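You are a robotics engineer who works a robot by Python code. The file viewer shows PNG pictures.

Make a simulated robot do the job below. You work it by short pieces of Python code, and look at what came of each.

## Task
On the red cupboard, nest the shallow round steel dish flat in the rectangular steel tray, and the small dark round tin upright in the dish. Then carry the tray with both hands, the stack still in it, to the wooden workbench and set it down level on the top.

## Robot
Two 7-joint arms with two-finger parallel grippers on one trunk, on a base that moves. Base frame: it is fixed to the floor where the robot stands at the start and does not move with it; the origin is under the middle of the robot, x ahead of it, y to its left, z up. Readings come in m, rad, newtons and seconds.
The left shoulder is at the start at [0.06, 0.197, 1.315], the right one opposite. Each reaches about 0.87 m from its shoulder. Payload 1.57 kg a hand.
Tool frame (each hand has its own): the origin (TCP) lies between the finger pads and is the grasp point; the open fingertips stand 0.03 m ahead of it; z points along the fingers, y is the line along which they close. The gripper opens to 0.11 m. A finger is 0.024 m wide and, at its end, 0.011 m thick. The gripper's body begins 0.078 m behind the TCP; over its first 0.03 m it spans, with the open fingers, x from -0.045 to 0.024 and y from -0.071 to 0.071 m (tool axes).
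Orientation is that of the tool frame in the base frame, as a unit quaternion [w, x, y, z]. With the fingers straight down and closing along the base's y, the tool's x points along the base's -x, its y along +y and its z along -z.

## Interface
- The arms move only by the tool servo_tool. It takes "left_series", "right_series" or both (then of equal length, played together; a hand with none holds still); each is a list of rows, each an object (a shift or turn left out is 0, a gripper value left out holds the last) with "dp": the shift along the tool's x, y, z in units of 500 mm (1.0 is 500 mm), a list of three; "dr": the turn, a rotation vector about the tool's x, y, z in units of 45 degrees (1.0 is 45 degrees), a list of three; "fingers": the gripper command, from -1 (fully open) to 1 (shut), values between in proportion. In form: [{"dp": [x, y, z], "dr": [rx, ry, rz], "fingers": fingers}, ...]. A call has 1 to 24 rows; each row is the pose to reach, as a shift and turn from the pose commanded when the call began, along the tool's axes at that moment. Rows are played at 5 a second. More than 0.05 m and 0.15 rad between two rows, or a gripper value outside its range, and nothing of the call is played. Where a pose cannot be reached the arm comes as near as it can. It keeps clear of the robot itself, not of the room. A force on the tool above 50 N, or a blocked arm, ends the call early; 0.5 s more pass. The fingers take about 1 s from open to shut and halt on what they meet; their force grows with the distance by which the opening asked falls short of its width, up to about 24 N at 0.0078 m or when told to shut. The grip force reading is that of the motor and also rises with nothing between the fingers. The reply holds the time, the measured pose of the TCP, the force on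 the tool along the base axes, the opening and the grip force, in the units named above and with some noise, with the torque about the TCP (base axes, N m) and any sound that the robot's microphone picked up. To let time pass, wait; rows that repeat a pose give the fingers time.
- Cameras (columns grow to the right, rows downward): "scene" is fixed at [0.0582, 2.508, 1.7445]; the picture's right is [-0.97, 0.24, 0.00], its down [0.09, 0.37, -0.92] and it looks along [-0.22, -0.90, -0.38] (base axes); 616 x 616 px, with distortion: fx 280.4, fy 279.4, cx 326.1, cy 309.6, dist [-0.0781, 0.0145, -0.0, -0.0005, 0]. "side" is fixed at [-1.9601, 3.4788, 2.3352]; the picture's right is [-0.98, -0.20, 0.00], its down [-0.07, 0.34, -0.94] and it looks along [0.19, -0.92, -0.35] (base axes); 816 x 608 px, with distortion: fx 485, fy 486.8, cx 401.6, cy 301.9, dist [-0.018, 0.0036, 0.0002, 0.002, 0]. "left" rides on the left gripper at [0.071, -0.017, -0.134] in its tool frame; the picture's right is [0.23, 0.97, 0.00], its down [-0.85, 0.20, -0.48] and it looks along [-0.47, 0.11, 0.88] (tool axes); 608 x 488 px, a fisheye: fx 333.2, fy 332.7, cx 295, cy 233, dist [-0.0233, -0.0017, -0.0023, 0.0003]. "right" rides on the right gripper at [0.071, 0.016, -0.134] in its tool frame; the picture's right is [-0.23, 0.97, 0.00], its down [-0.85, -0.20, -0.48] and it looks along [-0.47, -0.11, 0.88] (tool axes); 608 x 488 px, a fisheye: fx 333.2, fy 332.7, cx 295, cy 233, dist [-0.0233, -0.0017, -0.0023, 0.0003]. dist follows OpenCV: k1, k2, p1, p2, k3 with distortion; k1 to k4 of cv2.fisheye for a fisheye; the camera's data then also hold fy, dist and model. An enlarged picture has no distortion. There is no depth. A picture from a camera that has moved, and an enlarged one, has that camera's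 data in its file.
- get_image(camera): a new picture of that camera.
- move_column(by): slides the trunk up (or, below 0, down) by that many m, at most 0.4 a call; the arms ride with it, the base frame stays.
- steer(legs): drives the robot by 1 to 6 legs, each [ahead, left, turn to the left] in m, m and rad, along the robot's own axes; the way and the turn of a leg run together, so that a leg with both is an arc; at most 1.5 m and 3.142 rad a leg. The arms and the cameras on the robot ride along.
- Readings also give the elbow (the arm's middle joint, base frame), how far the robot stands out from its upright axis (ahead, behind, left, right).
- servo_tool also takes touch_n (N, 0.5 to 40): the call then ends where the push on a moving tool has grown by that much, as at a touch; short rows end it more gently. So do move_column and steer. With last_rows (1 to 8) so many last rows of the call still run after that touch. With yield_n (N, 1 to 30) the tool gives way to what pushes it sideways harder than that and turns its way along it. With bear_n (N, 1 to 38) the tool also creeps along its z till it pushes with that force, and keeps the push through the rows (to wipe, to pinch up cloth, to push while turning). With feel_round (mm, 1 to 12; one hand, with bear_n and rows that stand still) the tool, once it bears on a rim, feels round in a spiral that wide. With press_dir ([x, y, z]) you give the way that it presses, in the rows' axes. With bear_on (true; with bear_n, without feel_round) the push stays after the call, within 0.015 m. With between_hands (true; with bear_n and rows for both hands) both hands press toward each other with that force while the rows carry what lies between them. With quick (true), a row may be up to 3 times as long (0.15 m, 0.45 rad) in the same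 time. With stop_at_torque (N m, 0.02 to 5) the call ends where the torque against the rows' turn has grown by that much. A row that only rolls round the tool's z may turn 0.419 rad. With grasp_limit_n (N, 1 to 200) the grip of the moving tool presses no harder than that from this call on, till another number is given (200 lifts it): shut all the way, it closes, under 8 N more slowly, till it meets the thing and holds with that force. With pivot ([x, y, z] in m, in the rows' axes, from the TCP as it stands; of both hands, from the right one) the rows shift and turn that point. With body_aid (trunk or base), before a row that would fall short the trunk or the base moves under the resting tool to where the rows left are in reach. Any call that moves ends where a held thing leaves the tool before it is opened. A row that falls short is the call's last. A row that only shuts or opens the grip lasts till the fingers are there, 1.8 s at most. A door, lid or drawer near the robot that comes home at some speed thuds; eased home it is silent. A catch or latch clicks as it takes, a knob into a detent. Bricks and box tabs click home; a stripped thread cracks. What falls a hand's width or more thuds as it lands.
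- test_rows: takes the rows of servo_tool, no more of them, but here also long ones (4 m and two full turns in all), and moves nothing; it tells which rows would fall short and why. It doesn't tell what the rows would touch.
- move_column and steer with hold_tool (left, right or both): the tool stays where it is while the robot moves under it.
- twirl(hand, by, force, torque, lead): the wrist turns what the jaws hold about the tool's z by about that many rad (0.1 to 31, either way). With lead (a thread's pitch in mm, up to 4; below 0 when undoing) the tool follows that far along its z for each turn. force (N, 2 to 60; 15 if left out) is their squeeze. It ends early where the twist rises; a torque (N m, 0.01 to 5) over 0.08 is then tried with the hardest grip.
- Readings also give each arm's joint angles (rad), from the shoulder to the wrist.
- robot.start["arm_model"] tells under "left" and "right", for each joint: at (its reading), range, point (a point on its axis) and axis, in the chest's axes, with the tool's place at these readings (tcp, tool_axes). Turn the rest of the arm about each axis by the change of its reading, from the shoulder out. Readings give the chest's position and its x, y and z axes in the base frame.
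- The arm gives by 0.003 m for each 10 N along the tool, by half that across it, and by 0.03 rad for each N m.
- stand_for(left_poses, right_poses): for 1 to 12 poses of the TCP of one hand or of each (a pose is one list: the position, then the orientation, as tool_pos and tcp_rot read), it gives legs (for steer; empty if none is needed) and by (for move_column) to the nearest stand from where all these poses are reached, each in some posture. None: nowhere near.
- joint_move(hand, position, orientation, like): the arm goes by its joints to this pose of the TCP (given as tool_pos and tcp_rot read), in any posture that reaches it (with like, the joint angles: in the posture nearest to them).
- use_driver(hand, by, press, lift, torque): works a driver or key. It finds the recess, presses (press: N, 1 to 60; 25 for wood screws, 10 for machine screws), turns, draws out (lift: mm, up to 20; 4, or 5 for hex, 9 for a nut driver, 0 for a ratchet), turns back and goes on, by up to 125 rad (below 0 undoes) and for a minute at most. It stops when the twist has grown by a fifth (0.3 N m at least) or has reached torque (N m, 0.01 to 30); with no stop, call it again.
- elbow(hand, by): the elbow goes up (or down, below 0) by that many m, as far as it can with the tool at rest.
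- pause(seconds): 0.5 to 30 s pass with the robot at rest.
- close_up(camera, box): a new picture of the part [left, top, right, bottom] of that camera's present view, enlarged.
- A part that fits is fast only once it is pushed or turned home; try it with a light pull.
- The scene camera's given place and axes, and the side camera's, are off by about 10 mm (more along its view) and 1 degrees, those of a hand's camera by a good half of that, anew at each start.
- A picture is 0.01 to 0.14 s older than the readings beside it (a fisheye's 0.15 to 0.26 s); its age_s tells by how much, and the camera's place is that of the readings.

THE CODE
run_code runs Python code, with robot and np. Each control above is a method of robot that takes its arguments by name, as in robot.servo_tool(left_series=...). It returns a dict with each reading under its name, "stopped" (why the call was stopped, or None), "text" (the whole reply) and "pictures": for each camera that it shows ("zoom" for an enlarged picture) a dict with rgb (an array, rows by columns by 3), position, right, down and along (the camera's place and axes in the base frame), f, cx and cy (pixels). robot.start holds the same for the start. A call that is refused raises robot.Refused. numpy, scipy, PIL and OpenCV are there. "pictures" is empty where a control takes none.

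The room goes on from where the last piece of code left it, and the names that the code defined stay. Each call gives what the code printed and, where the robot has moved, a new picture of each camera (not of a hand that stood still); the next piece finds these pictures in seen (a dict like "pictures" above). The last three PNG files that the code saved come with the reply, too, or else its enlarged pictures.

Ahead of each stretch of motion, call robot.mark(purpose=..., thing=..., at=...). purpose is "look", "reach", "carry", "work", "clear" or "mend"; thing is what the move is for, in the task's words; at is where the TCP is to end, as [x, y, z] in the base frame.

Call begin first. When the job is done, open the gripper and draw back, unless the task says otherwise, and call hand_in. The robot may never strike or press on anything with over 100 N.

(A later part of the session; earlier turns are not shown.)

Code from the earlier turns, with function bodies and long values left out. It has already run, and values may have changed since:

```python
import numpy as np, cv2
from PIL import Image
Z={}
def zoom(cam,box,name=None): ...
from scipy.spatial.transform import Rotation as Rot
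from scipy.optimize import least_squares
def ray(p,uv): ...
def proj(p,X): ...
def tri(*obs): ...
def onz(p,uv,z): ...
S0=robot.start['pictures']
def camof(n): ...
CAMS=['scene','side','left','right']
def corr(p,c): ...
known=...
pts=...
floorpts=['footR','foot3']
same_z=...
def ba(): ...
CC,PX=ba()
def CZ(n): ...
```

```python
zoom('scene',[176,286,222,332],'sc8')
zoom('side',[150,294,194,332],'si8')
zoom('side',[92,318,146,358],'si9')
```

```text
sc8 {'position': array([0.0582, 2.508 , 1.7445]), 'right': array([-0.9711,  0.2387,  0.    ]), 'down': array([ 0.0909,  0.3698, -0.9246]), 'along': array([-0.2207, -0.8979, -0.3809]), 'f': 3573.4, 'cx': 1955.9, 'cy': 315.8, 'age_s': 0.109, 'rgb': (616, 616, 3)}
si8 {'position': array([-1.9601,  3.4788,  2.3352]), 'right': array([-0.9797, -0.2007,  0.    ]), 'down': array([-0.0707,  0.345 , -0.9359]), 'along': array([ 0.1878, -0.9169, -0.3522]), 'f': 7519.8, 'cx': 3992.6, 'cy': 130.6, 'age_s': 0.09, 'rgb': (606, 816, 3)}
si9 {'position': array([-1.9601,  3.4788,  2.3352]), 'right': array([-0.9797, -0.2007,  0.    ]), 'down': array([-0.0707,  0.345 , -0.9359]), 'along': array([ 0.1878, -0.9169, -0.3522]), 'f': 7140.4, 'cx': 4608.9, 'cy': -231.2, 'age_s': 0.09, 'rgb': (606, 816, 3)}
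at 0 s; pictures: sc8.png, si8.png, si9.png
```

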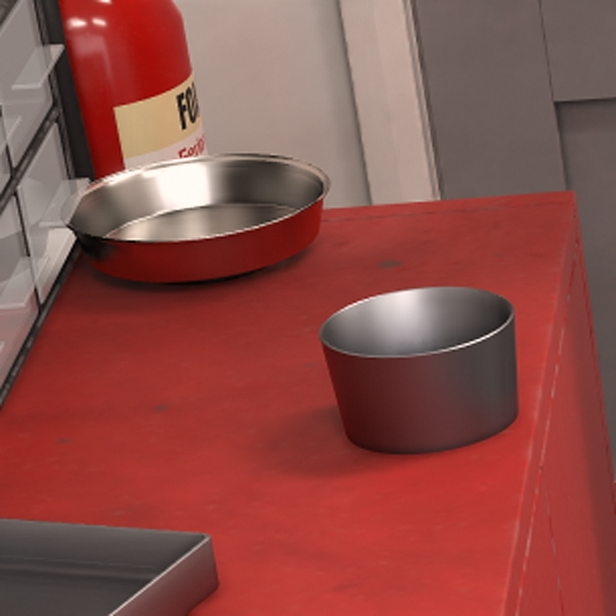

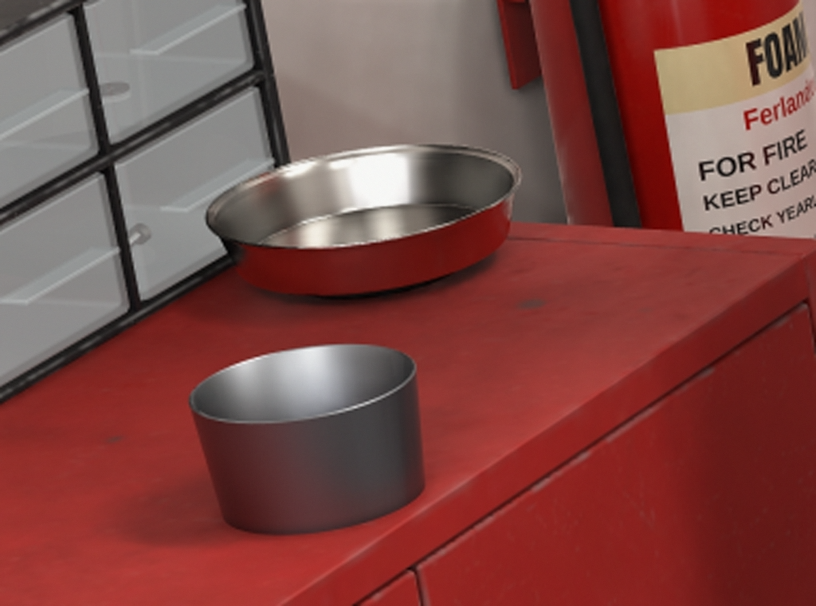

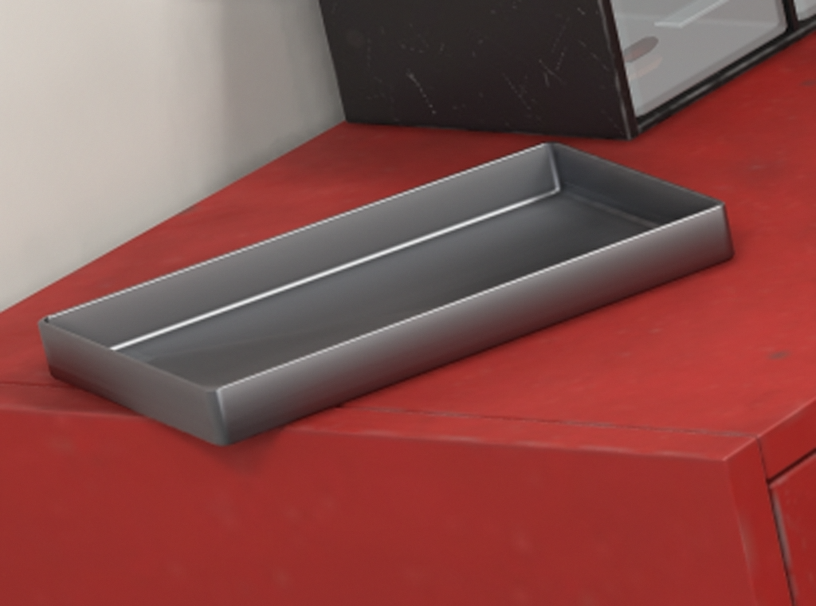

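```python
def circ(c,r,n=720):
    t=np.linspace(0,2*np.pi,n);return np.stack([c[0]+r*np.cos(t),c[1]+r*np.sin(t),np.full(n,c[2])],1)
def fitcirc(obs,x0,z=None,r=None):
    def res(x):
        out=[]
        for p,uvs in obs:
            P=proj(p,circ(x[:3],x[3])).astype(np.float32)
            out+=[cv2.pointPolygonTest(P.reshape(-1,1,2),(float(u),float(v)),True) for u,v in uvs]
        if z is not None: out.append((x[2]-z)*1e4)
        if r is not None: out.append((x[3]-r)*1e4)
        return np.array(out)
    s=least_squares(res,x0,diff_step=1e-3,x_scale=0.01)
    return s.x,np.round(s.fun,1)
tin=fitcirc([(CZ('sc8'),[(321,334),(516,309),(450,287),(380,357),(370,297),(460,346)]),(CZ('si8'),[(190,401),(417,367),(340,344),(260,423),(250,359),(360,405)]),(CZ('l1'),[(133,350),(462,335),(300,189),(295,503)])],[.44,.55,.95,.04])
print('tin rim',*tin)
print('tin bottom',*fitcirc([(CZ('sc8'),[(349,438),(400,453),(470,443),(517,414)]),(CZ('si8'),[(225,521),(280,534),(360,523),(423,486)]),(CZ('l1'),[(283,163),(200,193)])],[.44,.55,.9,.04]))
dish=fitcirc([(CZ('sc8'),[(66,218),(331,181),(240,154),(150,242),(130,170),(260,227)]),(CZ('si8'),[(206,218),(522,175),(420,144),(300,249),(290,165),(440,227)]),(CZ('l3'),[(179,430),(265,362),(205,379),(403,490),(380,532)]),(CZ('r1'),[(76,402),(85,376)])],[.6,.28,.93,.06])
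print('dish rim',*dish)
print('dish bottom',*fitcirc([(CZ('sc8'),[(100,271),(170,283),(260,269),(318,236)]),(CZ('si8'),[(250,285),(320,296),(430,281),(503,240)])],[.6,.28,.9,.06]))
print('dish inner floor',*fitcirc([(CZ('sc8'),[(130,220),(200,206),(280,204)]),(CZ('si8'),[(280,228),(350,211),(440,204)]),(CZ('l3'),[(223,420),(238,381),(226,445)])],[.6,.28,.9,.06]))
for uv in [(39,322),(216,391),(723,202),(551,142)]: print(onz(CZ('si9'),uv,0.931))
for uv in [(51,376),(222,446),(733,257)]: print(onz(CZ('si9'),uv,0.901))
print('--map')
def F(n,uv,z=0,l=''): 
    X=onz(CZ(n),uv,z);print(l,n,X);return X
F('sc7',(481,361),0,'foot end -x near');F('sc7',(347,349),0,'foot end +x near');F('sc7',(415,336),0.04,'post')
F('sc7',(513,172),0,'foot2');F('sc7',(541,166),0,'foot1b');F('si5',(495,132),0,'foot3')
F('si4',(393,444),0,'welder leg far right');F('si4',(325,583),0,'welder leg near right');F('si4',(211,568),0,'welder leg near left')
F('sc4',(330,575),0,'cylinder')
for a,b in [((101,406),(72,260)),((104,509),(-1,324)),((248,478),(103,338))]: print('bin',*tri((CZ('sc4'),a),(CZ('si4'),b)))
print('gauge',*tri((CZ('sc4'),(305,262)),(CZ('si4'),(175,166))))
print('table corner',*tri((CZ('sc5'),(163,175)),(CZ('si5'),(230,153))))
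print('table corner2',*tri((CZ('sc3'),(362,414)),(CZ('si3'),(189,305))))
print('clamp',*tri((CZ('sc5'),(189,63)),(CZ('si4'),(530,94))))
print('clamp knob',*tri((CZ('sc5'),(146,111)),(CZ('si4'),(536,134))))
print('pipe top',*tri((CZ('sc5'),(260,102)),(CZ('si4'),(638,150))))
F('sc5',(120,173),0.78,'table rail corner');F('sc5',(127,412),0,'table leg');F('sc5',(238,545),0,'table leg');F('sc5',(480,462),0,'table leg');F('si5',(548,421),0,'table leg')
F('si3',(365,299),0,'bench leg');F('sc3',(62,420),0,'bench leg');F('si3',(692,586),0,'bench leg')
print('hood',*tri((CZ('sc3'),(470,143)),(CZ('si3'),(65,93))))
print('extr',*tri((CZ('sc3'),(495,425)),(CZ('si3'),(283,337))))
for l,uv in [('bench far front',(87,202)),('bench near front',(577,344)),('far back',(222,193)),('vise',(175,216)),('vise',(148,219)),('sponge',(232,228)),('sponge',(252,225)),('pliers',(265,228)),('pliers',(289,224)),('bottle',(298,219)),('brush',(322,265)),('brush',(371,249)),('hammer',(322,230)),('hammer',(410,248)),('hammer',(386,251)),('pot',(430,263)),('grinder',(481,296)),('grinder',(545,312)),('stain',(390,277))]: F('sc3',uv,0.892,l)
for l,uv in [('far back',(562,88)),('sponge',(476,126)),('pliers',(500,131)),('pliers',(549,131)),('bottle',(580,128)),('brush',(468,178)),('brush',(548,170)),('stain',(508,201)),('grinder',(565,236))]: F('si3',uv,0.892,l)
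for uv in [(402,417),(500,430),(590,438),(620,420),(628,395)]:F('si4',uv,0.005,'cable')
F('side',(560,377),0,'wall')
```

```text
tin rim [0.4398 0.552  0.9623 0.0496] [-0.1 -1.5  0.8 -0.6 -0.9  0.3 -0.8 -0.1 -0.1 -0.7 -0.8  0.7  0.5  0.7  0.2  0.5]
tin bottom [0.4405 0.5524 0.9027 0.045 ] [ 0.7  0.1  0.4  0.6 -0.5 -0.5 -0.7  1.4 -0.5 -0.7]
dish rim [0.6061 0.2799 0.9442 0.0742] [ 0.9  0.3 -0.2 -0.5 -0.7 -0.5 -0.4 -2.6 -1.6 -1.2 -0.5 -0.5  1.5  1.5  1.4  1.  -0.3 -1.   0.7]
dish bottom [0.6068 0.2802 0.9132 0.0633] [-0.3  0.1  0.5 -0.3  0.1  0.3 -0.8  0.3]
dish inner floor [0.6071 0.2853 0.9164 0.0666] [-1.9  0.2 -1.1  0.5  1.5  0.4  0.6  0.2 -0.6]
[0.7378 0.9253 0.931 ]
[0.5987 0.9746 0.931 ]
[0.5181 0.7419 0.931 ]
[0.6534 0.6935 0.931 ]
[0.7423 0.9217 0.901 ]
[0.6056 0.9717 0.901 ]
[0.52   0.7408 0.901 ]
--map
foot end -x near sc7 [-0.4283  0.0691  0.    ]
foot end +x near sc7 [-0.2027 -0.0154  0.    ]
post sc7 [-0.3181  0.0277  0.04  ]
foot2 sc7 [-0.6271 -0.5901  0.    ]
foot1b sc7 [-0.6917 -0.6042  0.    ]
foot3 si5 [-2.0035 -0.6478  0.    ]
welder leg far right si4 [-0.7504  1.1404  0.    ]
welder leg near right si4 [-0.7757  1.6284  0.    ]
welder leg near left si4 [-0.4653  1.6432  0.    ]
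cylinder sc4 [-0.3184  1.3485  0.    ]
bin [0.2429 1.114  0.4926] [0.001, 0.001]
bin [0.2212 1.4339 0.5016] [0.0014, 0.0014]
bin [-0.0898  1.4228  0.4975] [0.0021, 0.0021]
gauge [-0.2569  1.2398  0.9344] [0.0005, 0.0005]
table corner [-1.2659  1.1094  0.8469] [0.0004, 0.0004]
table corner2 [-2.2695  1.0556  0.8439] [0.0002, 0.0002]
clamp [-1.2229  1.1532  1.1945] [0.0027, 0.0027]
clamp knob [-1.2048  1.0604  1.0289] [0.0022, 0.0022]
pipe top [-1.4942  1.1419  1.0606] [0.0034, 0.0034]
table rail corner sc5 [-1.2414  0.9691  0.78  ]
table leg sc5 [-1.2987  1.1619  0.    ]
table leg sc5 [-1.3129  1.6113  0.    ]
table leg sc5 [-2.2332  1.5598  0.    ]
table leg si5 [-2.2022  1.0437  0.    ]
bench leg si3 [-3.1246 -0.4939  0.    ]
bench leg sc3 [-3.1112 -0.5009  0.    ]
bench leg si3 [-3.6841  0.8463  0.    ]
hood [-1.9343  1.2663  1.4747] [0.0028, 0.0028]
extr [-2.476   1.1718  0.8542] [0.0001, 0.0001]
bench far front sc3 [-3.0304 -0.5739  0.892 ]
bench near front sc3 [-3.1135  0.9169  0.892 ]
far back sc3 [-3.7146 -0.6201  0.892 ]
vise sc3 [-3.1925 -0.3363  0.892 ]
vise sc3 [-3.0535 -0.3156  0.892 ]
sponge sc3 [-3.2526 -0.1605  0.892 ]
sponge sc3 [-3.3646 -0.1828  0.892 ]
pliers sc3 [-3.3734 -0.141   0.892 ]
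pliers sc3 [-3.516  -0.1722  0.892 ]
bottle sc3 [-3.6207 -0.2255  0.892 ]
brush sc3 [-3.1328  0.2554  0.892 ]
brush sc3 [-3.4815  0.1383  0.892 ]
hammer sc3 [-3.5561 -0.0849  0.892 ]
hammer sc3 [-3.6293  0.1513  0.892 ]
hammer sc3 [-3.5079  0.1658  0.892 ]
pot sc3 [-3.5076  0.2986  0.892 ]
grinder sc3 [-3.2984  0.5807  0.892 ]
grinder sc3 [-3.3221  0.7191  0.892 ]
stain sc3 [-3.2204  0.3916  0.892 ]
far back si3 [-3.6964 -0.6107  0.892 ]
sponge si3 [-3.2796 -0.1739  0.892 ]
pliers si3 [-3.3446 -0.1438  0.892 ]
pliers si3 [-3.5039 -0.1746  0.892 ]
bottle si3 [-3.6145 -0.2214  0.892 ]
brush si3 [-3.133   0.2567  0.892 ]
brush si3 [-3.3899  0.1504  0.892 ]
stain si3 [-3.2004  0.3966  0.892 ]
grinder si3 [-3.2821  0.5897  0.892 ]
cable si4 [-0.7344  1.0341  0.005 ]
cable si4 [-1.0456  1.0292  0.005 ]
cable si4 [-1.319   1.0092  0.005 ]
cable si4 [-1.3908  0.9182  0.005 ]
cable si4 [-1.3921  0.8055  0.005 ]
wall side [-2.6554 -0.8963  0.    ]
at 0 s; pictures: none, as the robot has not moved
```

```python
zoom('scene',[275,345,320,390],'sc10')
zoom('side',[270,365,325,415],'si10')
zoom('right',[200,0,400,130],'r2')
def ony(p,uv,y):
    d=ray(p,uv);return p['position']+d*(y-p['position'][1])/d[1]
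p=CZ('sc7')
F('sc7',(88,472),0,'FL wheel bottom');F('sc7',(380,434),0,'RL wheel bottom')
for uv in [(88,443),(382,406),(51,440),(127,435),(343,400),(416,400)]: print(ony(p,uv,0.275))
for uv in [(45,95),(58,225),(376,75),(377,195),(120,250),(328,228),(125,300)]: print('body',ony(p,uv,0.15),ony(p,uv,0.2))
```

```text
sc10 {'position': array([0.0582, 2.508 , 1.7445]), 'right': array([-0.9711,  0.2387,  0.    ]), 'down': array([ 0.0909,  0.3698, -0.9246]), 'along': array([-0.2207, -0.8979, -0.3809]), 'f': 3766.2, 'cx': 695.1, 'cy': -478.1, 'age_s': 0.109, 'rgb': (616, 616, 3)}
si10 {'position': array([-1.9601,  3.4788,  2.3352]), 'right': array([-0.9797, -0.2007,  0.    ]), 'down': array([-0.0707,  0.345 , -0.9359]), 'along': array([ 0.1878, -0.9169, -0.3522]), 'f': 5855.5, 'cx': 1668.8, 'cy': -759.6, 'age_s': 0.09, 'rgb': (606, 816, 3)}
r2 {'position': array([0.2389, 0.0499, 1.3405]), 'right': array([ 0.226 ,  0.9742, -0.0029]), 'down': array([ 0.8562, -0.1972,  0.4775]), 'along': array([ 0.4647, -0.1103, -0.8786]), 'f': 790.3, 'cx': 287.2, 'cy': 786.8, 'age_s': 0.248, 'rgb': (608, 608, 3)}
FL wheel bottom sc7 [ 0.2383  0.2346 -0.    ]
RL wheel bottom sc7 [-0.2264  0.2353  0.    ]
[0.2304 0.275  0.0856]
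[-0.2259  0.275   0.0846]
[0.284  0.275  0.0998]
[0.1714 0.275  0.0912]
[-0.1639  0.275   0.1057]
[-0.281   0.275   0.0879]
body [0.2479 0.15   0.6253] [0.2438 0.2    0.6491]
body [0.2496 0.15   0.4033] [0.2455 0.2    0.4318]
body [-0.2449  0.15    0.6128] [-0.2386  0.2     0.6369]
body [-0.2419  0.15    0.4003] [-0.2356  0.2     0.4289]
body [0.1616 0.15   0.3479] [0.1593 0.2    0.3776]
body [-0.162   0.15    0.3489] [-0.1574  0.2     0.3786]
body [0.1611 0.15   0.2562] [0.1589 0.2    0.2878]
at 0 s; pictures: sc10.png, si10.png, r2.png
```

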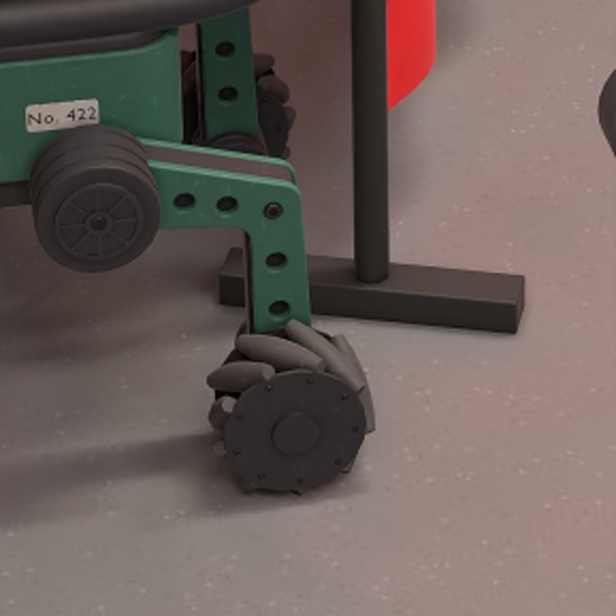

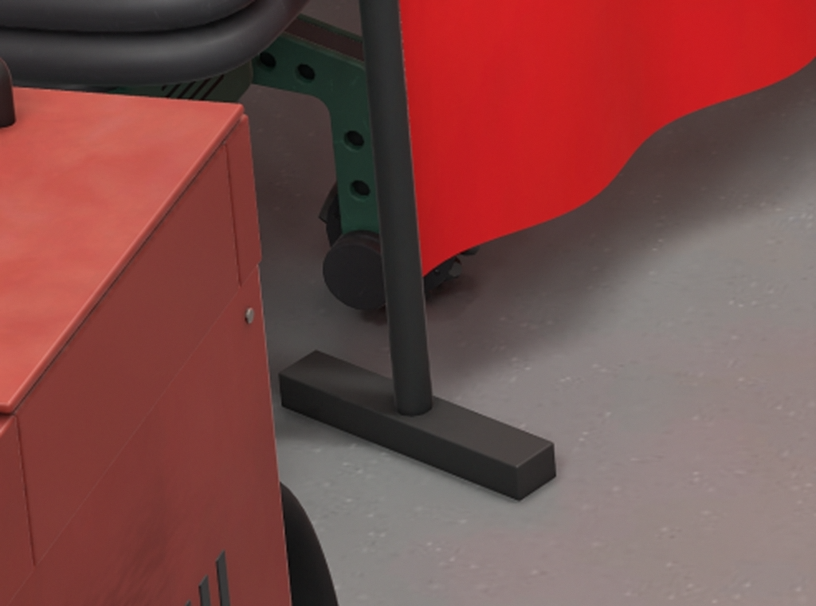

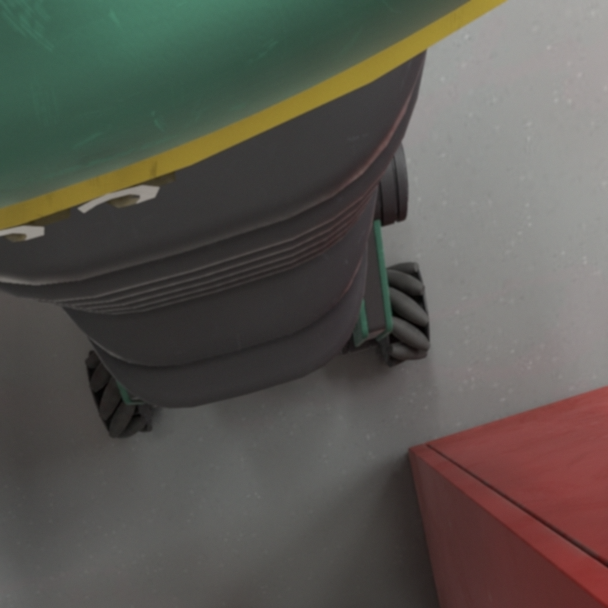

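```python
for a,b in [((220,303),(281,405)),((219,274),(279,373)),((232,247),(318,351)),((517,333),(519,500)),((518,304),(518,467)),((525,276),(555,443))]: print('foot',*tri((CZ('sc10'),a),(CZ('si10'),b)))
print('post',*tri((CZ('sc10'),(373,276)),(CZ('si10'),(413,406))))
for uv in [(429,350),(392,363),(418,263),(112,436),(152,425),(86,362),(409,449)]: F('r2',uv,0.06)
F('r2',(409,449),0)
F('sc10',(295,432),0.06,'RL hub');F('si10',(357,272),0.06,'RR inner hub')
print('hip',ony(CZ('sc10'),(98,222),0.24),ony(CZ('sc10'),(98,222),0.2)); F('r2',(408,190),0.28,'hip')
# handles
print(tri((CZ('si1'),(574,571)),(CZ('r1'),(294,45)),(CZ('l1'),(376,44))))
print(tri((CZ('si1'),(614,541)),(CZ('r1'),(216,69)),(CZ('sc1'),(544,476))))
print(tri((CZ('si1'),(641,556)),(CZ('r1'),(213,40)),(CZ('sc1'),(570,484))))
print('ext',tri((CZ('si1'),(645,120)),(CZ('sc1'),(318,105))))
print('nozzle',tri((CZ('si1'),(302,169)),(CZ('sc1'),(181,142))))
for uv in [(463,31),(536,27),(591,65),(575,144),(518,116),(450,96)]: F('left',uv,0.5,'bin')
F('sc4',(224,384),0.5,'bin')
```

```text
foot [-0.2024 -0.0164  0.0012] [0.0001, 0.0001]
foot [-0.2026 -0.018   0.0277] [0.0001, 0.0001]
foot [-0.2175 -0.0548  0.0265] [0.0001, 0.0001]
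foot [-0.4259  0.0727  0.002 ] [0.0004, 0.0004]
foot [-0.4268  0.0718  0.0289] [0.0007, 0.0007]
foot [-0.44    0.0335  0.0273] [0.0004, 0.0004]
post [-0.3212  0.0122  0.0305] [0.0011, 0.0011]
 r2 [0.283  0.2397 0.06  ]
 r2 [0.2869 0.1861 0.06  ]
 r2 [0.1776 0.2404 0.06  ]
 r2 [ 0.2852 -0.2334  0.06  ]
 r2 [ 0.2847 -0.1711  0.06  ]
 r2 [ 0.1851 -0.2371  0.06  ]
 r2 [0.4044 0.1916 0.06  ]
 r2 [0.412  0.1984 0.    ]
RL hub sc10 [-0.2275  0.2415  0.06  ]
RR inner hub si10 [-0.2255 -0.1154  0.06  ]
hip [-0.0928  0.24    0.2583] [-0.0954  0.2     0.232 ]
hip r2 [0.1211 0.2068 0.28  ]
(array([0.3811, 0.6137, 0.6147]), [0.0027, 0.0014, 0.0014])
(array([0.3856, 0.5201, 0.6139]), [0.001, 0.0007, 0.0014])
(array([0.3499, 0.5213, 0.5959]), [0.0032, 0.0031, 0.0008])
ext (array([ 0.7987, -0.2577,  0.9689]), [0.0018, 0.0018])
nozzle (array([0.7492, 0.5416, 1.1563]), [0.0002, 0.0002])
bin left [0.0685 0.8761 0.5   ]
bin left [-0.0736  1.1178  0.5   ]
bin left [-0.0937  1.4098  0.5   ]
bin left [0.2081 1.4346 0.5   ]
bin left [0.2281 1.1343 0.5   ]
bin left [0.2616 0.8895 0.5   ]
bin sc4 [-0.0727  1.1106  0.5   ]
at 0 s; pictures: none, as the robot has not moved
```

```python
def rect(x0,x1,y0,y1): return np.array([[x0,y0],[x1,y0],[x1,y1],[x0,y1]],float)
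def pdist(A,B):
    # A: (n,k,2) poses of convex polygon, B: (m,2) ccw convex ; signed SAT distance (lower bound)
    def sep(P,Q):
        e=np.roll(P,-1,-2)-P;nn=np.stack([e[...,1],-e[...,0]],-1);nn/=np.linalg.norm(nn,axis=-1,keepdims=True)
        d=np.einsum('nkd,nmd->nkm',nn,Q)-np.einsum('nkd,nkd->nk',nn,P)[...,None]
        return d.min(-1).max(-1)
    Bn=np.broadcast_to(B,(len(A),)+B.shape)
    return np.maximum(sep(A,Bn),sep(Bn,A))
def ccw(P):
    P=np.array(P,float);a=np.sum(P[:,0]*np.roll(P[:,1],-1)-P[:,1]*np.roll(P[:,0],-1));return P if a>0 else P[::-1]
wheels=[ccw(rect(sx*.1675,sx*.29,sy*.17,sy*.245)) for sx in(1,-1) for sy in(1,-1)]+[ccw(rect(sx*.19,sx*.265,sy*.11,sy*.17)) for sx in(1,-1) for sy in(1,-1)]
body=[rect(-.255,.255,-.18,.18)]
foot=ccw([[-.2025,-.017],[-.2175,-.055],[-.44,.0335],[-.426,.072]])
screen=ccw([[-.30,.02],[-.335,.033],[-.64,-.67],[-.58,-.69]])
cup=ccw([[.404,.194],[.366,.939],[.816,.96],[.854,.217]])
handles=ccw(rect(.335,.39,.51,.625))
binp=ccw([[.245,1.115],[-.075,1.10],[-.095,1.43],[.225,1.44]])
def rollout(q,legs,n=15):
    out=[np.array(q,float)]
    for a,l,t in legs:
        x,y,h=out[-1]
        for s in np.linspace(0,1,n+1)[1:]:
            th=t*s;k=np.sinc(th/2/np.pi)*s;c,sn=np.cos(h+th/2),np.sin(h+th/2)
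            out.append(np.array([x+k*(c*a-sn*l),y+k*(sn*a+c*l),h+th]))
    return np.array(out)
def leg(q0,q1):
    t=q1[2]-q0[2];d=np.array(q1[:2])-q0[:2];h=q0[2]+t/2;k=np.sinc(t/2/np.pi)
    return [float((np.cos(h)*d[0]+np.sin(h)*d[1])/k),float((-np.sin(h)*d[0]+np.cos(h)*d[1])/k),float(t)]
def place(P,Q):
    c,s=np.cos(Q[:,2])[:,None],np.sin(Q[:,2])[:,None]
    return np.stack([Q[:,:1]+c*P[:,0]-s*P[:,1],Q[:,1:2]+s*P[:,0]+c*P[:,1]],-1)
def clear1(Q):
    d=[pdist(place(w,Q),o) for w in wheels for o in(foot,screen,cup,binp)]+[pdist(place(b,Q),o) for b in body for o in(screen,cup,handles,binp)]
    return np.min(d,0)
from scipy.optimize import differential_evolution
q0=np.array([0.0014,-0.0009,0]);qg=np.array([0.025,0.72,0.0])
def mk(x): 
    W=[q0,x[:3],x[3:6],qg];return [leg(W[i],W[i+1]) for i in range(3)]
def cost(x):
    c=clear1(rollout(q0,mk(x)));return -c.min()-0.2*np.minimum(c,.07).mean()+0.01*(abs(x[2])+abs(x[5]))
s=differential_evolution(cost,[(0,.12),(.1,.3),(0,.6),(-.08,.1),(.3,.55),(0,.5)],seed=0,maxiter=40,popsize=10,polish=False)
print(s.x,mk(s.x));print(clear1(rollout(q0,mk(s.x))))
```

```text
[0.0817 0.1122 0.4369 0.0024 0.5252 0.1742] [[0.10374836811851874, 0.09371362624869602, 0.4368951635202887], [0.048762919231608186, 0.4189912052450888, -0.2627297418746821], [0.039471764680281025, 0.1923120105447358, -0.17416542164560653]]
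[0.0464 0.0527 0.0567 0.0574 0.0584 0.0596 0.0611 0.0628 0.0648 0.067  0.0724 0.0812 0.0898 0.0882 0.0801 0.0675 0.0597 0.0581 0.0492 0.0311 0.0307
 0.0307 0.031  0.0318 0.0362 0.0421 0.0478 0.053  0.0578 0.0622 0.0663 0.0676 0.0665 0.065  0.0636 0.0623 0.0611 0.06   0.059  0.0581 0.0573 0.0566
 0.0561 0.0559 0.0555 0.051 ]
at 0 s; pictures: none, as the robot has not moved
```

```python
_sat=pdist
def pdist(A,B):
    s=_sat(A,B);Bn=np.broadcast_to(B,(len(A),)+B.shape)
    def ps(P,Q):
        e=np.roll(Q,-1,1)-Q;w=P[:,:,None,:]-Q[:,None,:,:];t=np.clip((w*e[:,None]).sum(-1)/(e*e).sum(-1)[:,None],0,1)
        return np.linalg.norm(w-t[...,None]*e[:,None],axis=-1).min((1,2))
    return np.where(s<=0,s,np.minimum(ps(A,Bn),ps(Bn,A)))
from scipy.optimize import minimize
for x0 in ([0.07,0.2,0.35,0.0,0.45,0.3],[0.06,0.25,0.3,0.0,0.5,0.2]):
    s=minimize(cost,x0,method='Nelder-Mead',options=dict(maxfev=500))
    print(s.x,np.round(mk(s.x),3));print(clear1(rollout(q0,mk(s.x))))
def Rq(q): return Rot.from_quat([q[1],q[2],q[3],q[0]])
def qof(R): q=R.as_quat();return [float(q[3]),float(q[0]),float(q[1]),float(q[2])]
DOWN=Rot.from_matrix(np.diag([-1,1,-1.]))
def ori(yaw,lean=0,tilt=0):
    # yaw about z (deg); tilt: fingertips toward local +y ; lean: fingertips toward local +x (about the closing axis)
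    return Rot.from_euler('z',yaw,degrees=True)*Rot.from_euler('x',tilt,degrees=True)*Rot.from_euler('y',-lean,degrees=True)*DOWN
print(ori(0,20,0).as_matrix()[:,2],ori(0,0,18).as_matrix()[:,2])
def rel(p): return list(np.array(p)-[qg[0],qg[1],0])
Rp=[rel([.582,.216,.945])+qof(ori(-20,0,17)),rel([.604,.77,.947])+qof(ori(-19.5,0,17)),rel([.44,.552,.945])+qof(ori(0)),rel([.627,.834,.96])+qof(ori(-19.5)),rel([.586,.718,.937])+qof(ori(-19.5,15))]
Lp=[rel([.668,.95,.937])+qof(ori(-19.5,15))]
print(robot.stand_for(left_poses=Lp,right_poses=Rp)['text'])
```

```text
[0.0867 0.0846 0.4902 0.0011 0.5177 0.1848] [[ 0.105  0.063  0.49 ]
 [ 0.063  0.439 -0.305]
 [ 0.043  0.2   -0.185]]
[0.0464 0.0526 0.0586 0.0644 0.07   0.0742 0.0788 0.0782 0.0766 0.0751 0.0738 0.0727 0.0718 0.071  0.0704 0.07   0.0723 0.0623 0.0591 0.0422 0.0319
 0.0309 0.0309 0.0309 0.034  0.0404 0.0464 0.052  0.057  0.0616 0.0658 0.0672 0.068  0.0663 0.0648 0.0633 0.0619 0.0607 0.0596 0.0586 0.0577 0.0569
 0.0563 0.056  0.0556 0.051 ]
[ 0.1058  0.0477  0.3858 -0.0003  0.6044  0.1485] [[ 0.112  0.028  0.386]
 [ 0.045  0.566 -0.237]
 [ 0.034  0.114 -0.149]]
[0.0464 0.0533 0.06   0.0666 0.0728 0.0776 0.0802 0.0784 0.0767 0.0752 0.0739 0.0728 0.0719 0.0711 0.0705 0.07   0.0733 0.0707 0.0656 0.055  0.0332
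 0.0305 0.0305 0.031  0.0363 0.0433 0.0497 0.0557 0.0611 0.0636 0.0626 0.0618 0.061  0.0603 0.0596 0.059  0.0584 0.0578 0.0573 0.0569 0.0567 0.0565
 0.0562 0.0558 0.0554 0.051 ]
[ 0.342   0.     -0.9397] [ 0.      0.309  -0.9511]
legs: [[0.15, 0.0, 0.0], [0.0, 0.0, 0.262]]
by: 0.1
at 0 s; pictures: scene, side
```

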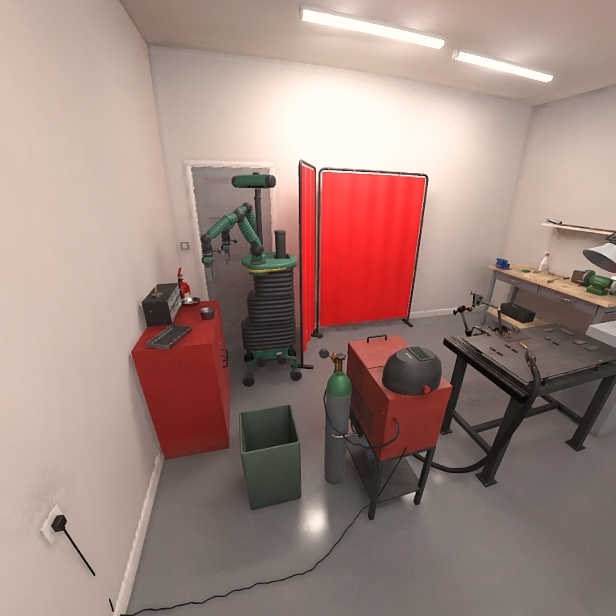

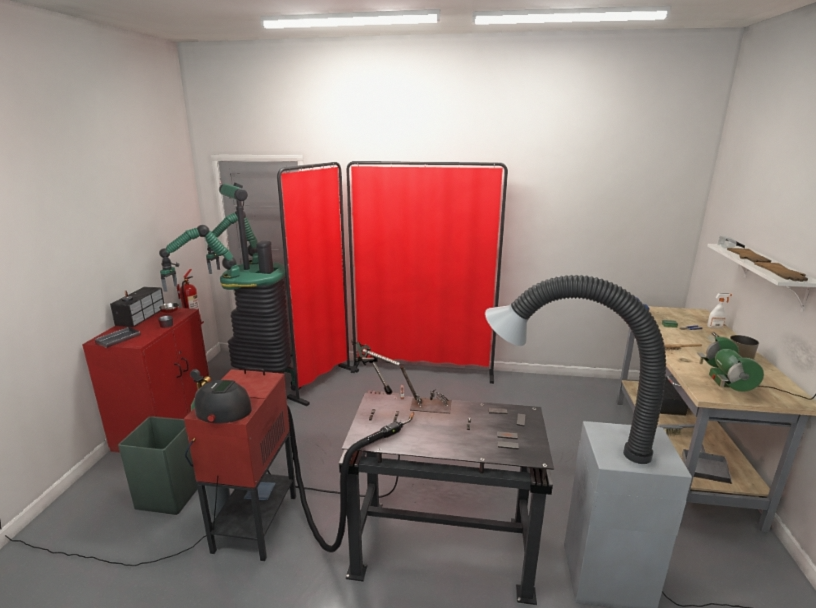

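```python
wn=['FL','FR','RL','RR','mFL','mFR','mRL','mRR']
def report(Q):
    out={}
    for n,w in zip(wn,wheels):
        for on,o in dict(foot=foot,screen=screen,cup=cup,bin=binp).items():
            d=pdist(place(w,Q),o)
            if d.min()<.07: out[n+'-'+on]=(round(d.min(),3),np.round(Q[d.argmin()],3))
    for on,o in dict(h=handles,screen=screen,cup=cup,bin=binp).items():
        d=pdist(place(body[0],Q),o)
        if d.min()<.07: out['body-'+on]=(round(d.min(),3),np.round(Q[d.argmin()],3))
    print(out)
report(rollout(q0,mk(s.x),40))
for y in np.arange(0,.6,.04):
    xs,hs=np.meshgrid(np.arange(-.08,.16,.004),np.arange(-.3,.8,.02))
    Q=np.stack([xs.ravel(),np.full(xs.size,y),hs.ravel()],1);c=clear1(Q)
    o=[]
    for h in(0.1,0.2,0.3,0.4,0.5,0.6):
        m=(abs(Q[:,2]-h)<1e-3);i=np.argmax(np.where(m,c,-1));o.append('h%.1f x%.3f c%.3f'%(h,Q[i,0],c[i]))
    print('%.2f'%y,' | '.join(o))
```

```text
{'FL-cup': (np.float64(0.051), array([0.025, 0.72 , 0.   ])), 'FR-cup': (np.float64(0.03), array([0.045, 0.281, 0.285])), 'RR-foot': (np.float64(0.031), array([0.039, 0.309, 0.273])), 'mFR-cup': (np.float64(0.056), array([0.048, 0.267, 0.291])), 'mRR-foot': (np.float64(0.055), array([0.067, 0.184, 0.327])), 'body-h': (np.float64(0.055), array([0.025, 0.72 , 0.   ])), 'body-screen': (np.float64(0.046), array([ 0.001, -0.001,  0.   ])), 'body-cup': (np.float64(0.066), array([0.048, 0.267, 0.291]))}
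0.00 h0.1 x0.048 c0.082 | h0.2 x0.084 c0.068 | h0.3 x0.116 c0.055 | h0.4 x0.140 c0.057 | h0.5 x0.156 c0.035 | h0.6 x0.156 c0.015
0.04 h0.1 x0.072 c0.055 | h0.2 x0.068 c0.081 | h0.3 x0.092 c0.080 | h0.4 x0.120 c0.066 | h0.5 x0.132 c0.056 | h0.6 x0.152 c0.039
0.08 h0.1 x0.084 c0.044 | h0.2 x0.080 c0.065 | h0.3 x0.080 c0.088 | h0.4 x0.080 c0.087 | h0.5 x0.096 c0.067 | h0.6 x0.112 c0.050
0.12 h0.1 x0.088 c0.038 | h0.2 x0.088 c0.058 | h0.3 x0.080 c0.075 | h0.4 x0.064 c0.085 | h0.5 x0.044 c0.085 | h0.6 x0.040 c0.058
0.16 h0.1 x0.092 c0.029 | h0.2 x0.088 c0.055 | h0.3 x0.080 c0.062 | h0.4 x0.060 c0.065 | h0.5 x0.024 c0.061 | h0.6 x0.000 c0.063
0.20 h0.1 x0.096 c0.026 | h0.2 x0.096 c0.046 | h0.3 x0.068 c0.052 | h0.4 x0.044 c0.046 | h0.5 x0.020 c0.043 | h0.6 x-0.008 c0.044
0.24 h0.1 x0.092 c0.028 | h0.2 x0.084 c0.040 | h0.3 x0.060 c0.035 | h0.4 x0.032 c0.035 | h0.5 x0.004 c0.039 | h0.6 x-0.012 c0.038
0.28 h0.1 x0.080 c0.030 | h0.2 x0.064 c0.030 | h0.3 x0.040 c0.029 | h0.4 x0.020 c0.030 | h0.5 x0.000 c0.031 | h0.6 x-0.016 c0.040
0.32 h0.1 x0.044 c0.053 | h0.2 x0.040 c0.039 | h0.3 x0.028 c0.031 | h0.4 x0.008 c0.033 | h0.5 x-0.012 c0.039 | h0.6 x-0.024 c0.046
0.36 h0.1 x0.012 c0.079 | h0.2 x0.008 c0.064 | h0.3 x0.000 c0.052 | h0.4 x-0.008 c0.045 | h0.5 x-0.024 c0.047 | h0.6 x-0.040 c0.057
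0.40 h0.1 x-0.016 c0.105 | h0.2 x-0.020 c0.090 | h0.3 x-0.028 c0.079 | h0.4 x-0.036 c0.071 | h0.5 x-0.044 c0.066 | h0.6 x-0.052 c0.070
0.44 h0.1 x-0.048 c0.131 | h0.2 x-0.052 c0.117 | h0.3 x-0.056 c0.105 | h0.4 x-0.064 c0.098 | h0.5 x-0.072 c0.093 | h0.6 x-0.080 c0.093
0.48 h0.1 x-0.076 c0.157 | h0.2 x-0.080 c0.143 | h0.3 x-0.080 c0.127 | h0.4 x-0.080 c0.113 | h0.5 x-0.080 c0.101 | h0.6 x-0.080 c0.094
0.52 h0.1 x-0.080 c0.157 | h0.2 x-0.080 c0.144 | h0.3 x-0.080 c0.125 | h0.4 x-0.080 c0.110 | h0.5 x-0.080 c0.099 | h0.6 x-0.080 c0.092
0.56 h0.1 x-0.080 c0.153 | h0.2 x-0.080 c0.142 | h0.3 x-0.080 c0.123 | h0.4 x-0.080 c0.108 | h0.5 x-0.080 c0.097 | h0.6 x-0.080 c0.089
at 0 s; pictures: none, as the robot has not moved
```

```python
W=[q0,np.array([0.085,0.22,0.19]),np.array([0.025,0.38,0.11]),np.array([0.025,0.70,0.0])]
L=[leg(W[i],W[i+1]) for i in range(3)]
Q=rollout(q0,L,30);report(Q);print(L)
ST={}
def upd(r):
    global ST
    ST={**ST,**{k:v for k,v in r.items() if k!='pictures'}};return r
upd(robot.start)
if clear1(Q[:31]).min()>0.03:
    robot.mark(purpose='reach',thing='shallow round steel dish',at=[0.543,0.251,0.95])
    r=upd(robot.steer(legs=[L[0]]));print(r['text'])
```

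```text
{'FL-cup': (np.float64(0.051), array([0.025, 0.7  , 0.   ])), 'FR-cup': (np.float64(0.043), array([0.053, 0.299, 0.15 ])), 'RR-foot': (np.float64(0.014), array([0.062, 0.145, 0.127])), 'mFR-cup': (np.float64(0.048), array([0.081, 0.231, 0.185])), 'mRR-foot': (np.float64(-0.004), array([0.037, 0.078, 0.07 ])), 'body-h': (np.float64(0.052), array([0.062, 0.278, 0.161])), 'body-screen': (np.float64(0.046), array([ 0.001, -0.001,  0.   ])), 'body-cup': (np.float64(0.053), array([0.085, 0.22 , 0.19 ]))}
[[0.10433385188599405, 0.212293058990623, 0.19], [-0.035425609553883484, 0.16721424731703252, -0.08], [0.017599999999999994, 0.31967726824346987, -0.11]]
at 0 s; pictures: none, as the robot has not moved
```

```python
W=[q0,np.array([0.08,0.075,0.19]),np.array([0.086,0.225,0.19]),np.array([0.025,0.38,0.11]),np.array([0.025,0.70,0.0])]
L=[leg(W[i],W[i+1]) for i in range(4)]
Q=rollout(q0,L,30);report(Q);print(L)
if clear1(Q[:61]).min()>0.03:
    robot.mark(purpose='reach',thing='shallow round steel dish',at=[0.543,0.251,0.95])
    r=upd(robot.steer(legs=L[:2]));print(r['text'])
```

```text
{'FL-cup': (np.float64(0.051), array([0.025, 0.7  , 0.   ])), 'FR-cup': (np.float64(0.041), array([0.056, 0.297, 0.153])), 'RR-foot': (np.float64(0.02), array([0.062, 0.281, 0.161])), 'mFL-cup': (np.float64(0.069), array([0.086, 0.225, 0.19 ])), 'mFR-cup': (np.float64(0.045), array([0.084, 0.23 , 0.187])), 'mRR-foot': (np.float64(0.045), array([0.048, 0.04 , 0.108])), 'body-h': (np.float64(0.051), array([0.064, 0.276, 0.163])), 'body-screen': (np.float64(0.046), array([ 0.001, -0.001,  0.   ])), 'body-cup': (np.float64(0.051), array([0.086, 0.225, 0.19 ]))}
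[[0.08557390261051594, 0.06820453000175773, 0.19], [0.03422085965717871, 0.14616748189773157, 0.0], [-0.037162034303745164, 0.16241855130986166, -0.08], [0.017599999999999994, 0.31967726824346987, -0.11]]
clock: 2.8
left_tool_pos: [0.3792, 0.7879, 1.2051]
left_tcp_rot: [-0.001, -0.094, 0.996, -0.003]
left_contact_force: [0.2, -0.2, 0.4]
left_torque: [0.01, -0.02, -0.01]
left_grip_width: 0.11
left_gripper_force: 0.0
left_joint angles: [0.754, 0.426, 0.03, 1.693, -0.014, 1.025, -0.719]
left_elbow: [0.205, 0.5595, 1.5833]
right_tool_pos: [0.3845, 0.3182, 1.2074]
right_tcp_rot: [-0.001, -0.094, 0.996, -0.003]
right_contact_force: [0.7, -0.5, -0.3]
right_torque: [0.01, 0.01, 0.02]
right_grip_width: 0.1102
right_gripper_force: 0.0
right_joint angles: [-0.389, 0.138, 0.375, 2.122, -0.066, 0.894, 0.803]
right_elbow: [0.2387, 0.0929, 1.6181]
trunk travel left (down, up): [-0.81, 0.18]
robot x, y, heading: [0.0863, 0.2275, 0.186]
stands out: [0.446, 0.331, 0.569, 0.295]
chest position: [0.0884, 0.2321, 1.3145]
chest axes: [[0.9824, 0.1867, -0.0017], [-0.1867, 0.9824, -0.0045], [0.0008, 0.0047, 1.0]]
at 3 s; pictures: scene, right, left, side
```

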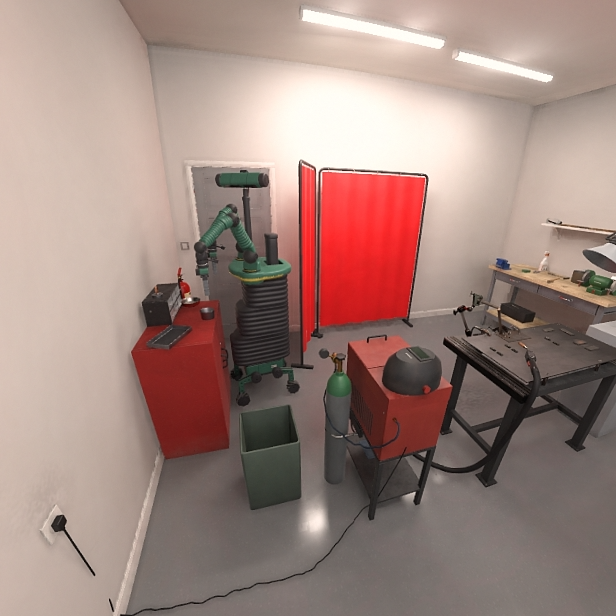

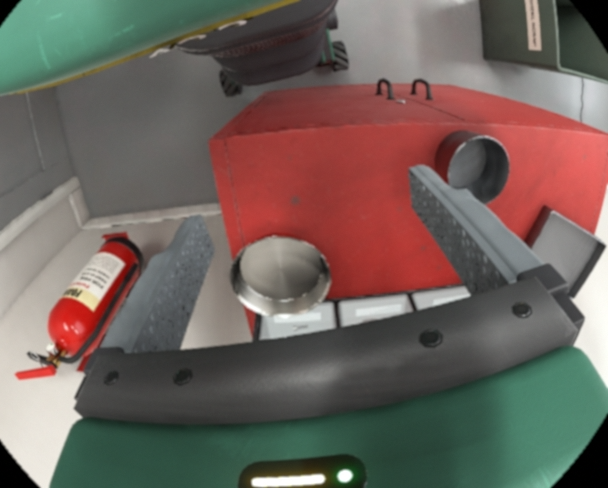

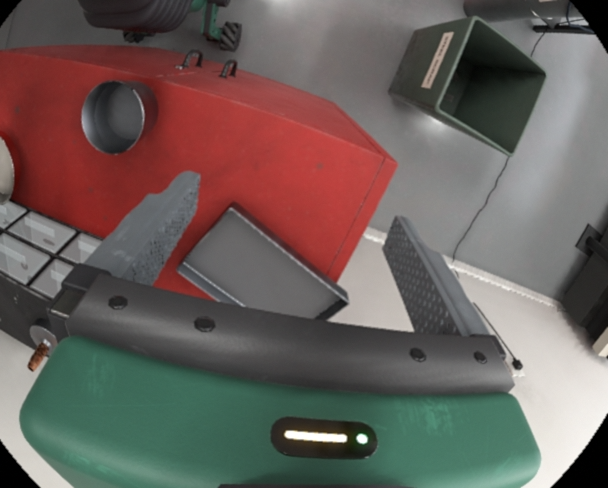

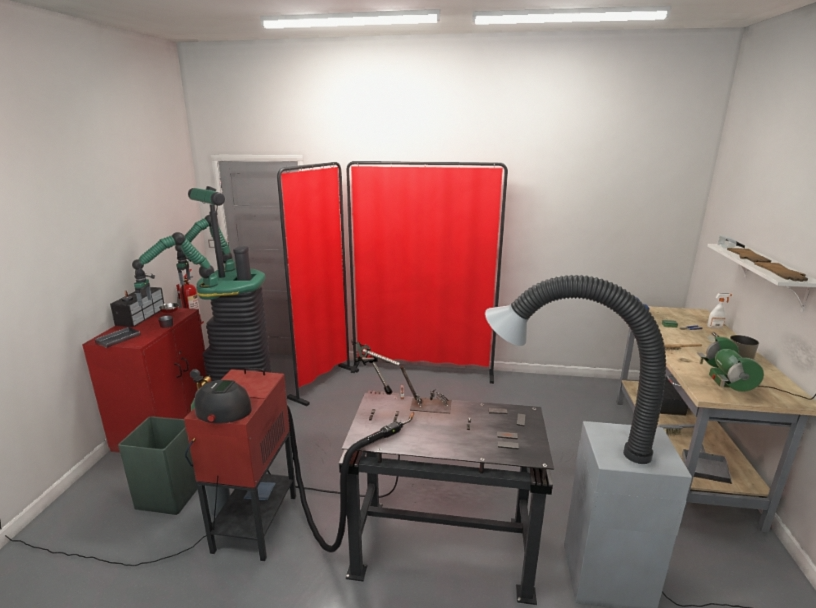

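```python
def zoom(cam,box,name):
    p=robot.close_up(camera=cam,box=[int(b) for b in box])['pictures']['zoom'];Z[name]=p
    Image.fromarray(p['rgb']).save(name+'.png');return p
def overlay(name,curves,out=None):
    p=CZ(name);im=p['rgb'].copy()
    for C in curves:
        for uv in np.atleast_2d(proj(p,C)):
            if abs(uv).max()<5000: cv2.circle(im,(int(round(uv[0])),int(round(uv[1]))),1,(0,255,0),-1)
    Image.fromarray(im).save((out or name)+'.png')
def poly(P,n=12): 
    P=np.array(P);return np.concatenate([np.linspace(P[i],P[(i+1)%len(P)],n,endpoint=False) for i in range(len(P))])
TR=np.array([[0.7378,0.9253,.931],[0.5987,0.9746,.931],[0.5165,0.743,.931],[0.6525,0.6945,.931]])
curves=[circ(tin[0][:3],tin[0][3],25),circ(dish[0][:3],dish[0][3],25),poly(TR)]
zoom('right',[215,210,345,340],'r3');overlay('r3',curves)
zoom('left',[165,170,360,365],'l4');overlay('l4',curves)
zoom('left',[65,65,175,175],'l5');overlay('l5',curves)
Z['r_full1']=seen['right'];Z['l_full1']=seen['left']
```

```text
at 3 s; pictures: r3.png, l4.png, l5.png
```

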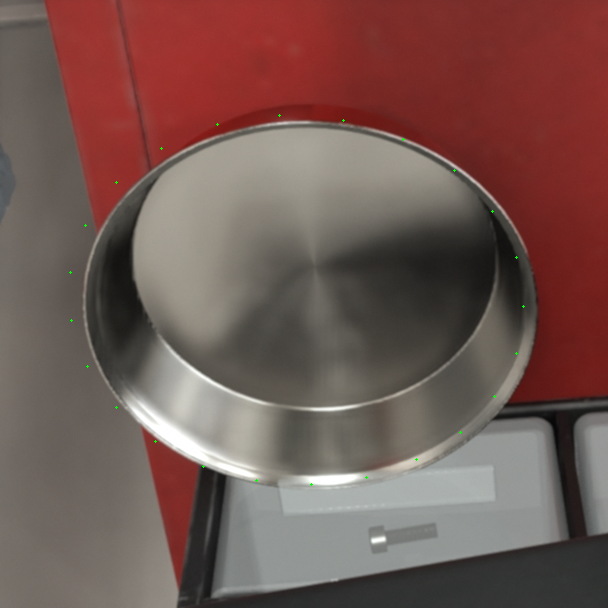

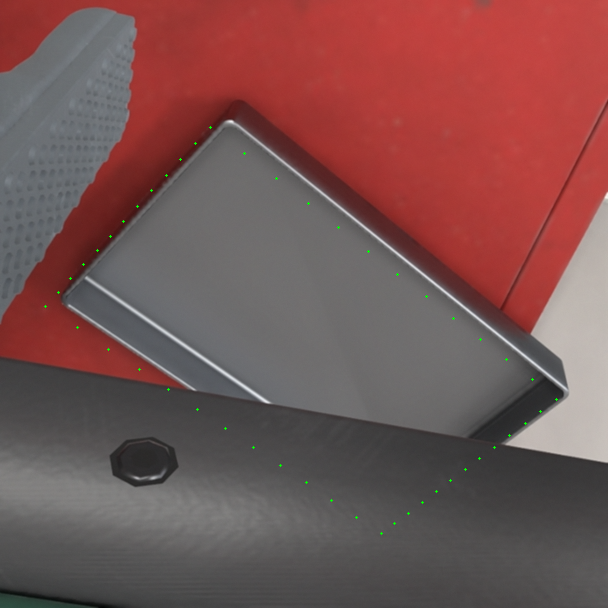

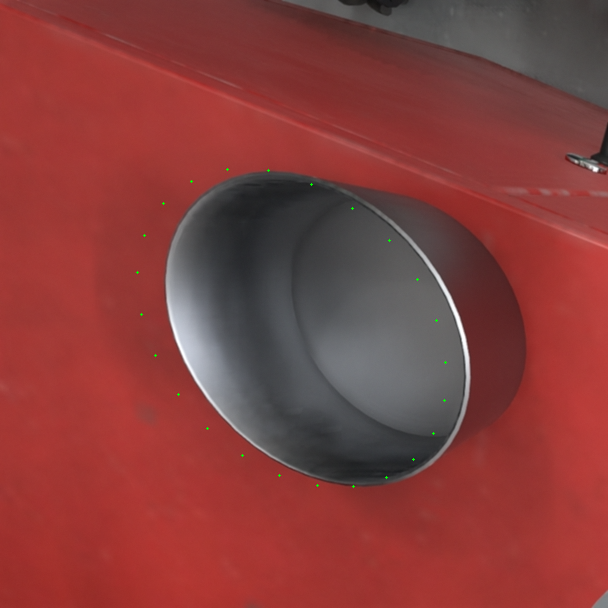

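```python
q=np.array(ST['robot x, y, heading'])
best=None
for x2 in np.arange(0.02,0.06,.004):
    W=[q,np.array([x2,0.38,0.11]),np.array([0.025,0.70,0.0])]
    L=[leg(W[i],W[i+1]) for i in range(2)];c=clear1(rollout(q,L,30)).min()
    if best is None or c>best[0]: best=(c,x2,L)
print(best);report(rollout(q,best[2],30))
if best[0]>0.025:
    r=upd(robot.steer(legs=best[2]));print(r['text'])
```

```text
(np.float64(0.02848313898068879), np.float64(0.048), [[-0.015397314205287834, 0.1565182616316026, -0.076], [-0.005376803654999404, 0.32094226824346983, -0.11]])
{'FL-cup': (np.float64(0.051), array([0.025, 0.7  , 0.   ])), 'FR-cup': (np.float64(0.03), array([0.064, 0.308, 0.145])), 'RR-foot': (np.float64(0.028), array([0.071, 0.283, 0.158])), 'mFL-cup': (np.float64(0.068), array([0.086, 0.228, 0.186])), 'mFR-cup': (np.float64(0.044), array([0.083, 0.238, 0.181])), 'mRR-foot': (np.float64(0.066), array([0.086, 0.228, 0.186])), 'body-h': (np.float64(0.042), array([0.07 , 0.288, 0.156])), 'body-cup': (np.float64(0.051), array([0.086, 0.228, 0.186]))}
clock: 6.6
left_tool_pos: [0.422, 1.1899, 1.2048]
left_tcp_rot: [-0.001, 0.002, 1.0, -0.003]
left_contact_force: [0.2, 0.2, 0.7]
left_torque: [-0.01, 0.01, 0.0]
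left_grip_width: 0.11
left_gripper_force: 0.0
left_joint angles: [0.754, 0.426, 0.03, 1.693, -0.014, 1.023, -0.721]
left_elbow: [0.2068, 1.0037, 1.5812]
right_tool_pos: [0.3376, 0.7298, 1.2061]
right_tcp_rot: [-0.002, 0.004, 1.0, -0.002]
right_contact_force: [-0.2, -0.3, 0.2]
right_torque: [-0.02, -0.01, -0.02]
right_grip_width: 0.1102
right_gripper_force: 0.1
right_joint angles: [-0.391, 0.14, 0.375, 2.121, -0.066, 0.894, 0.803]
right_elbow: [0.1505, 0.5442, 1.6174]
trunk travel left (down, up): [-0.81, 0.18]
robot x, y, heading: [0.0277, 0.6977, -0.009]
stands out: [0.446, 0.33, 0.568, 0.294]
chest position: [0.0278, 0.7013, 1.3122]
chest axes: [[1.0, -0.0075, -0.0017], [0.0075, 1.0, -0.0031], [0.0017, 0.0031, 1.0]]
at 7 s; pictures: scene, right, left, side
```

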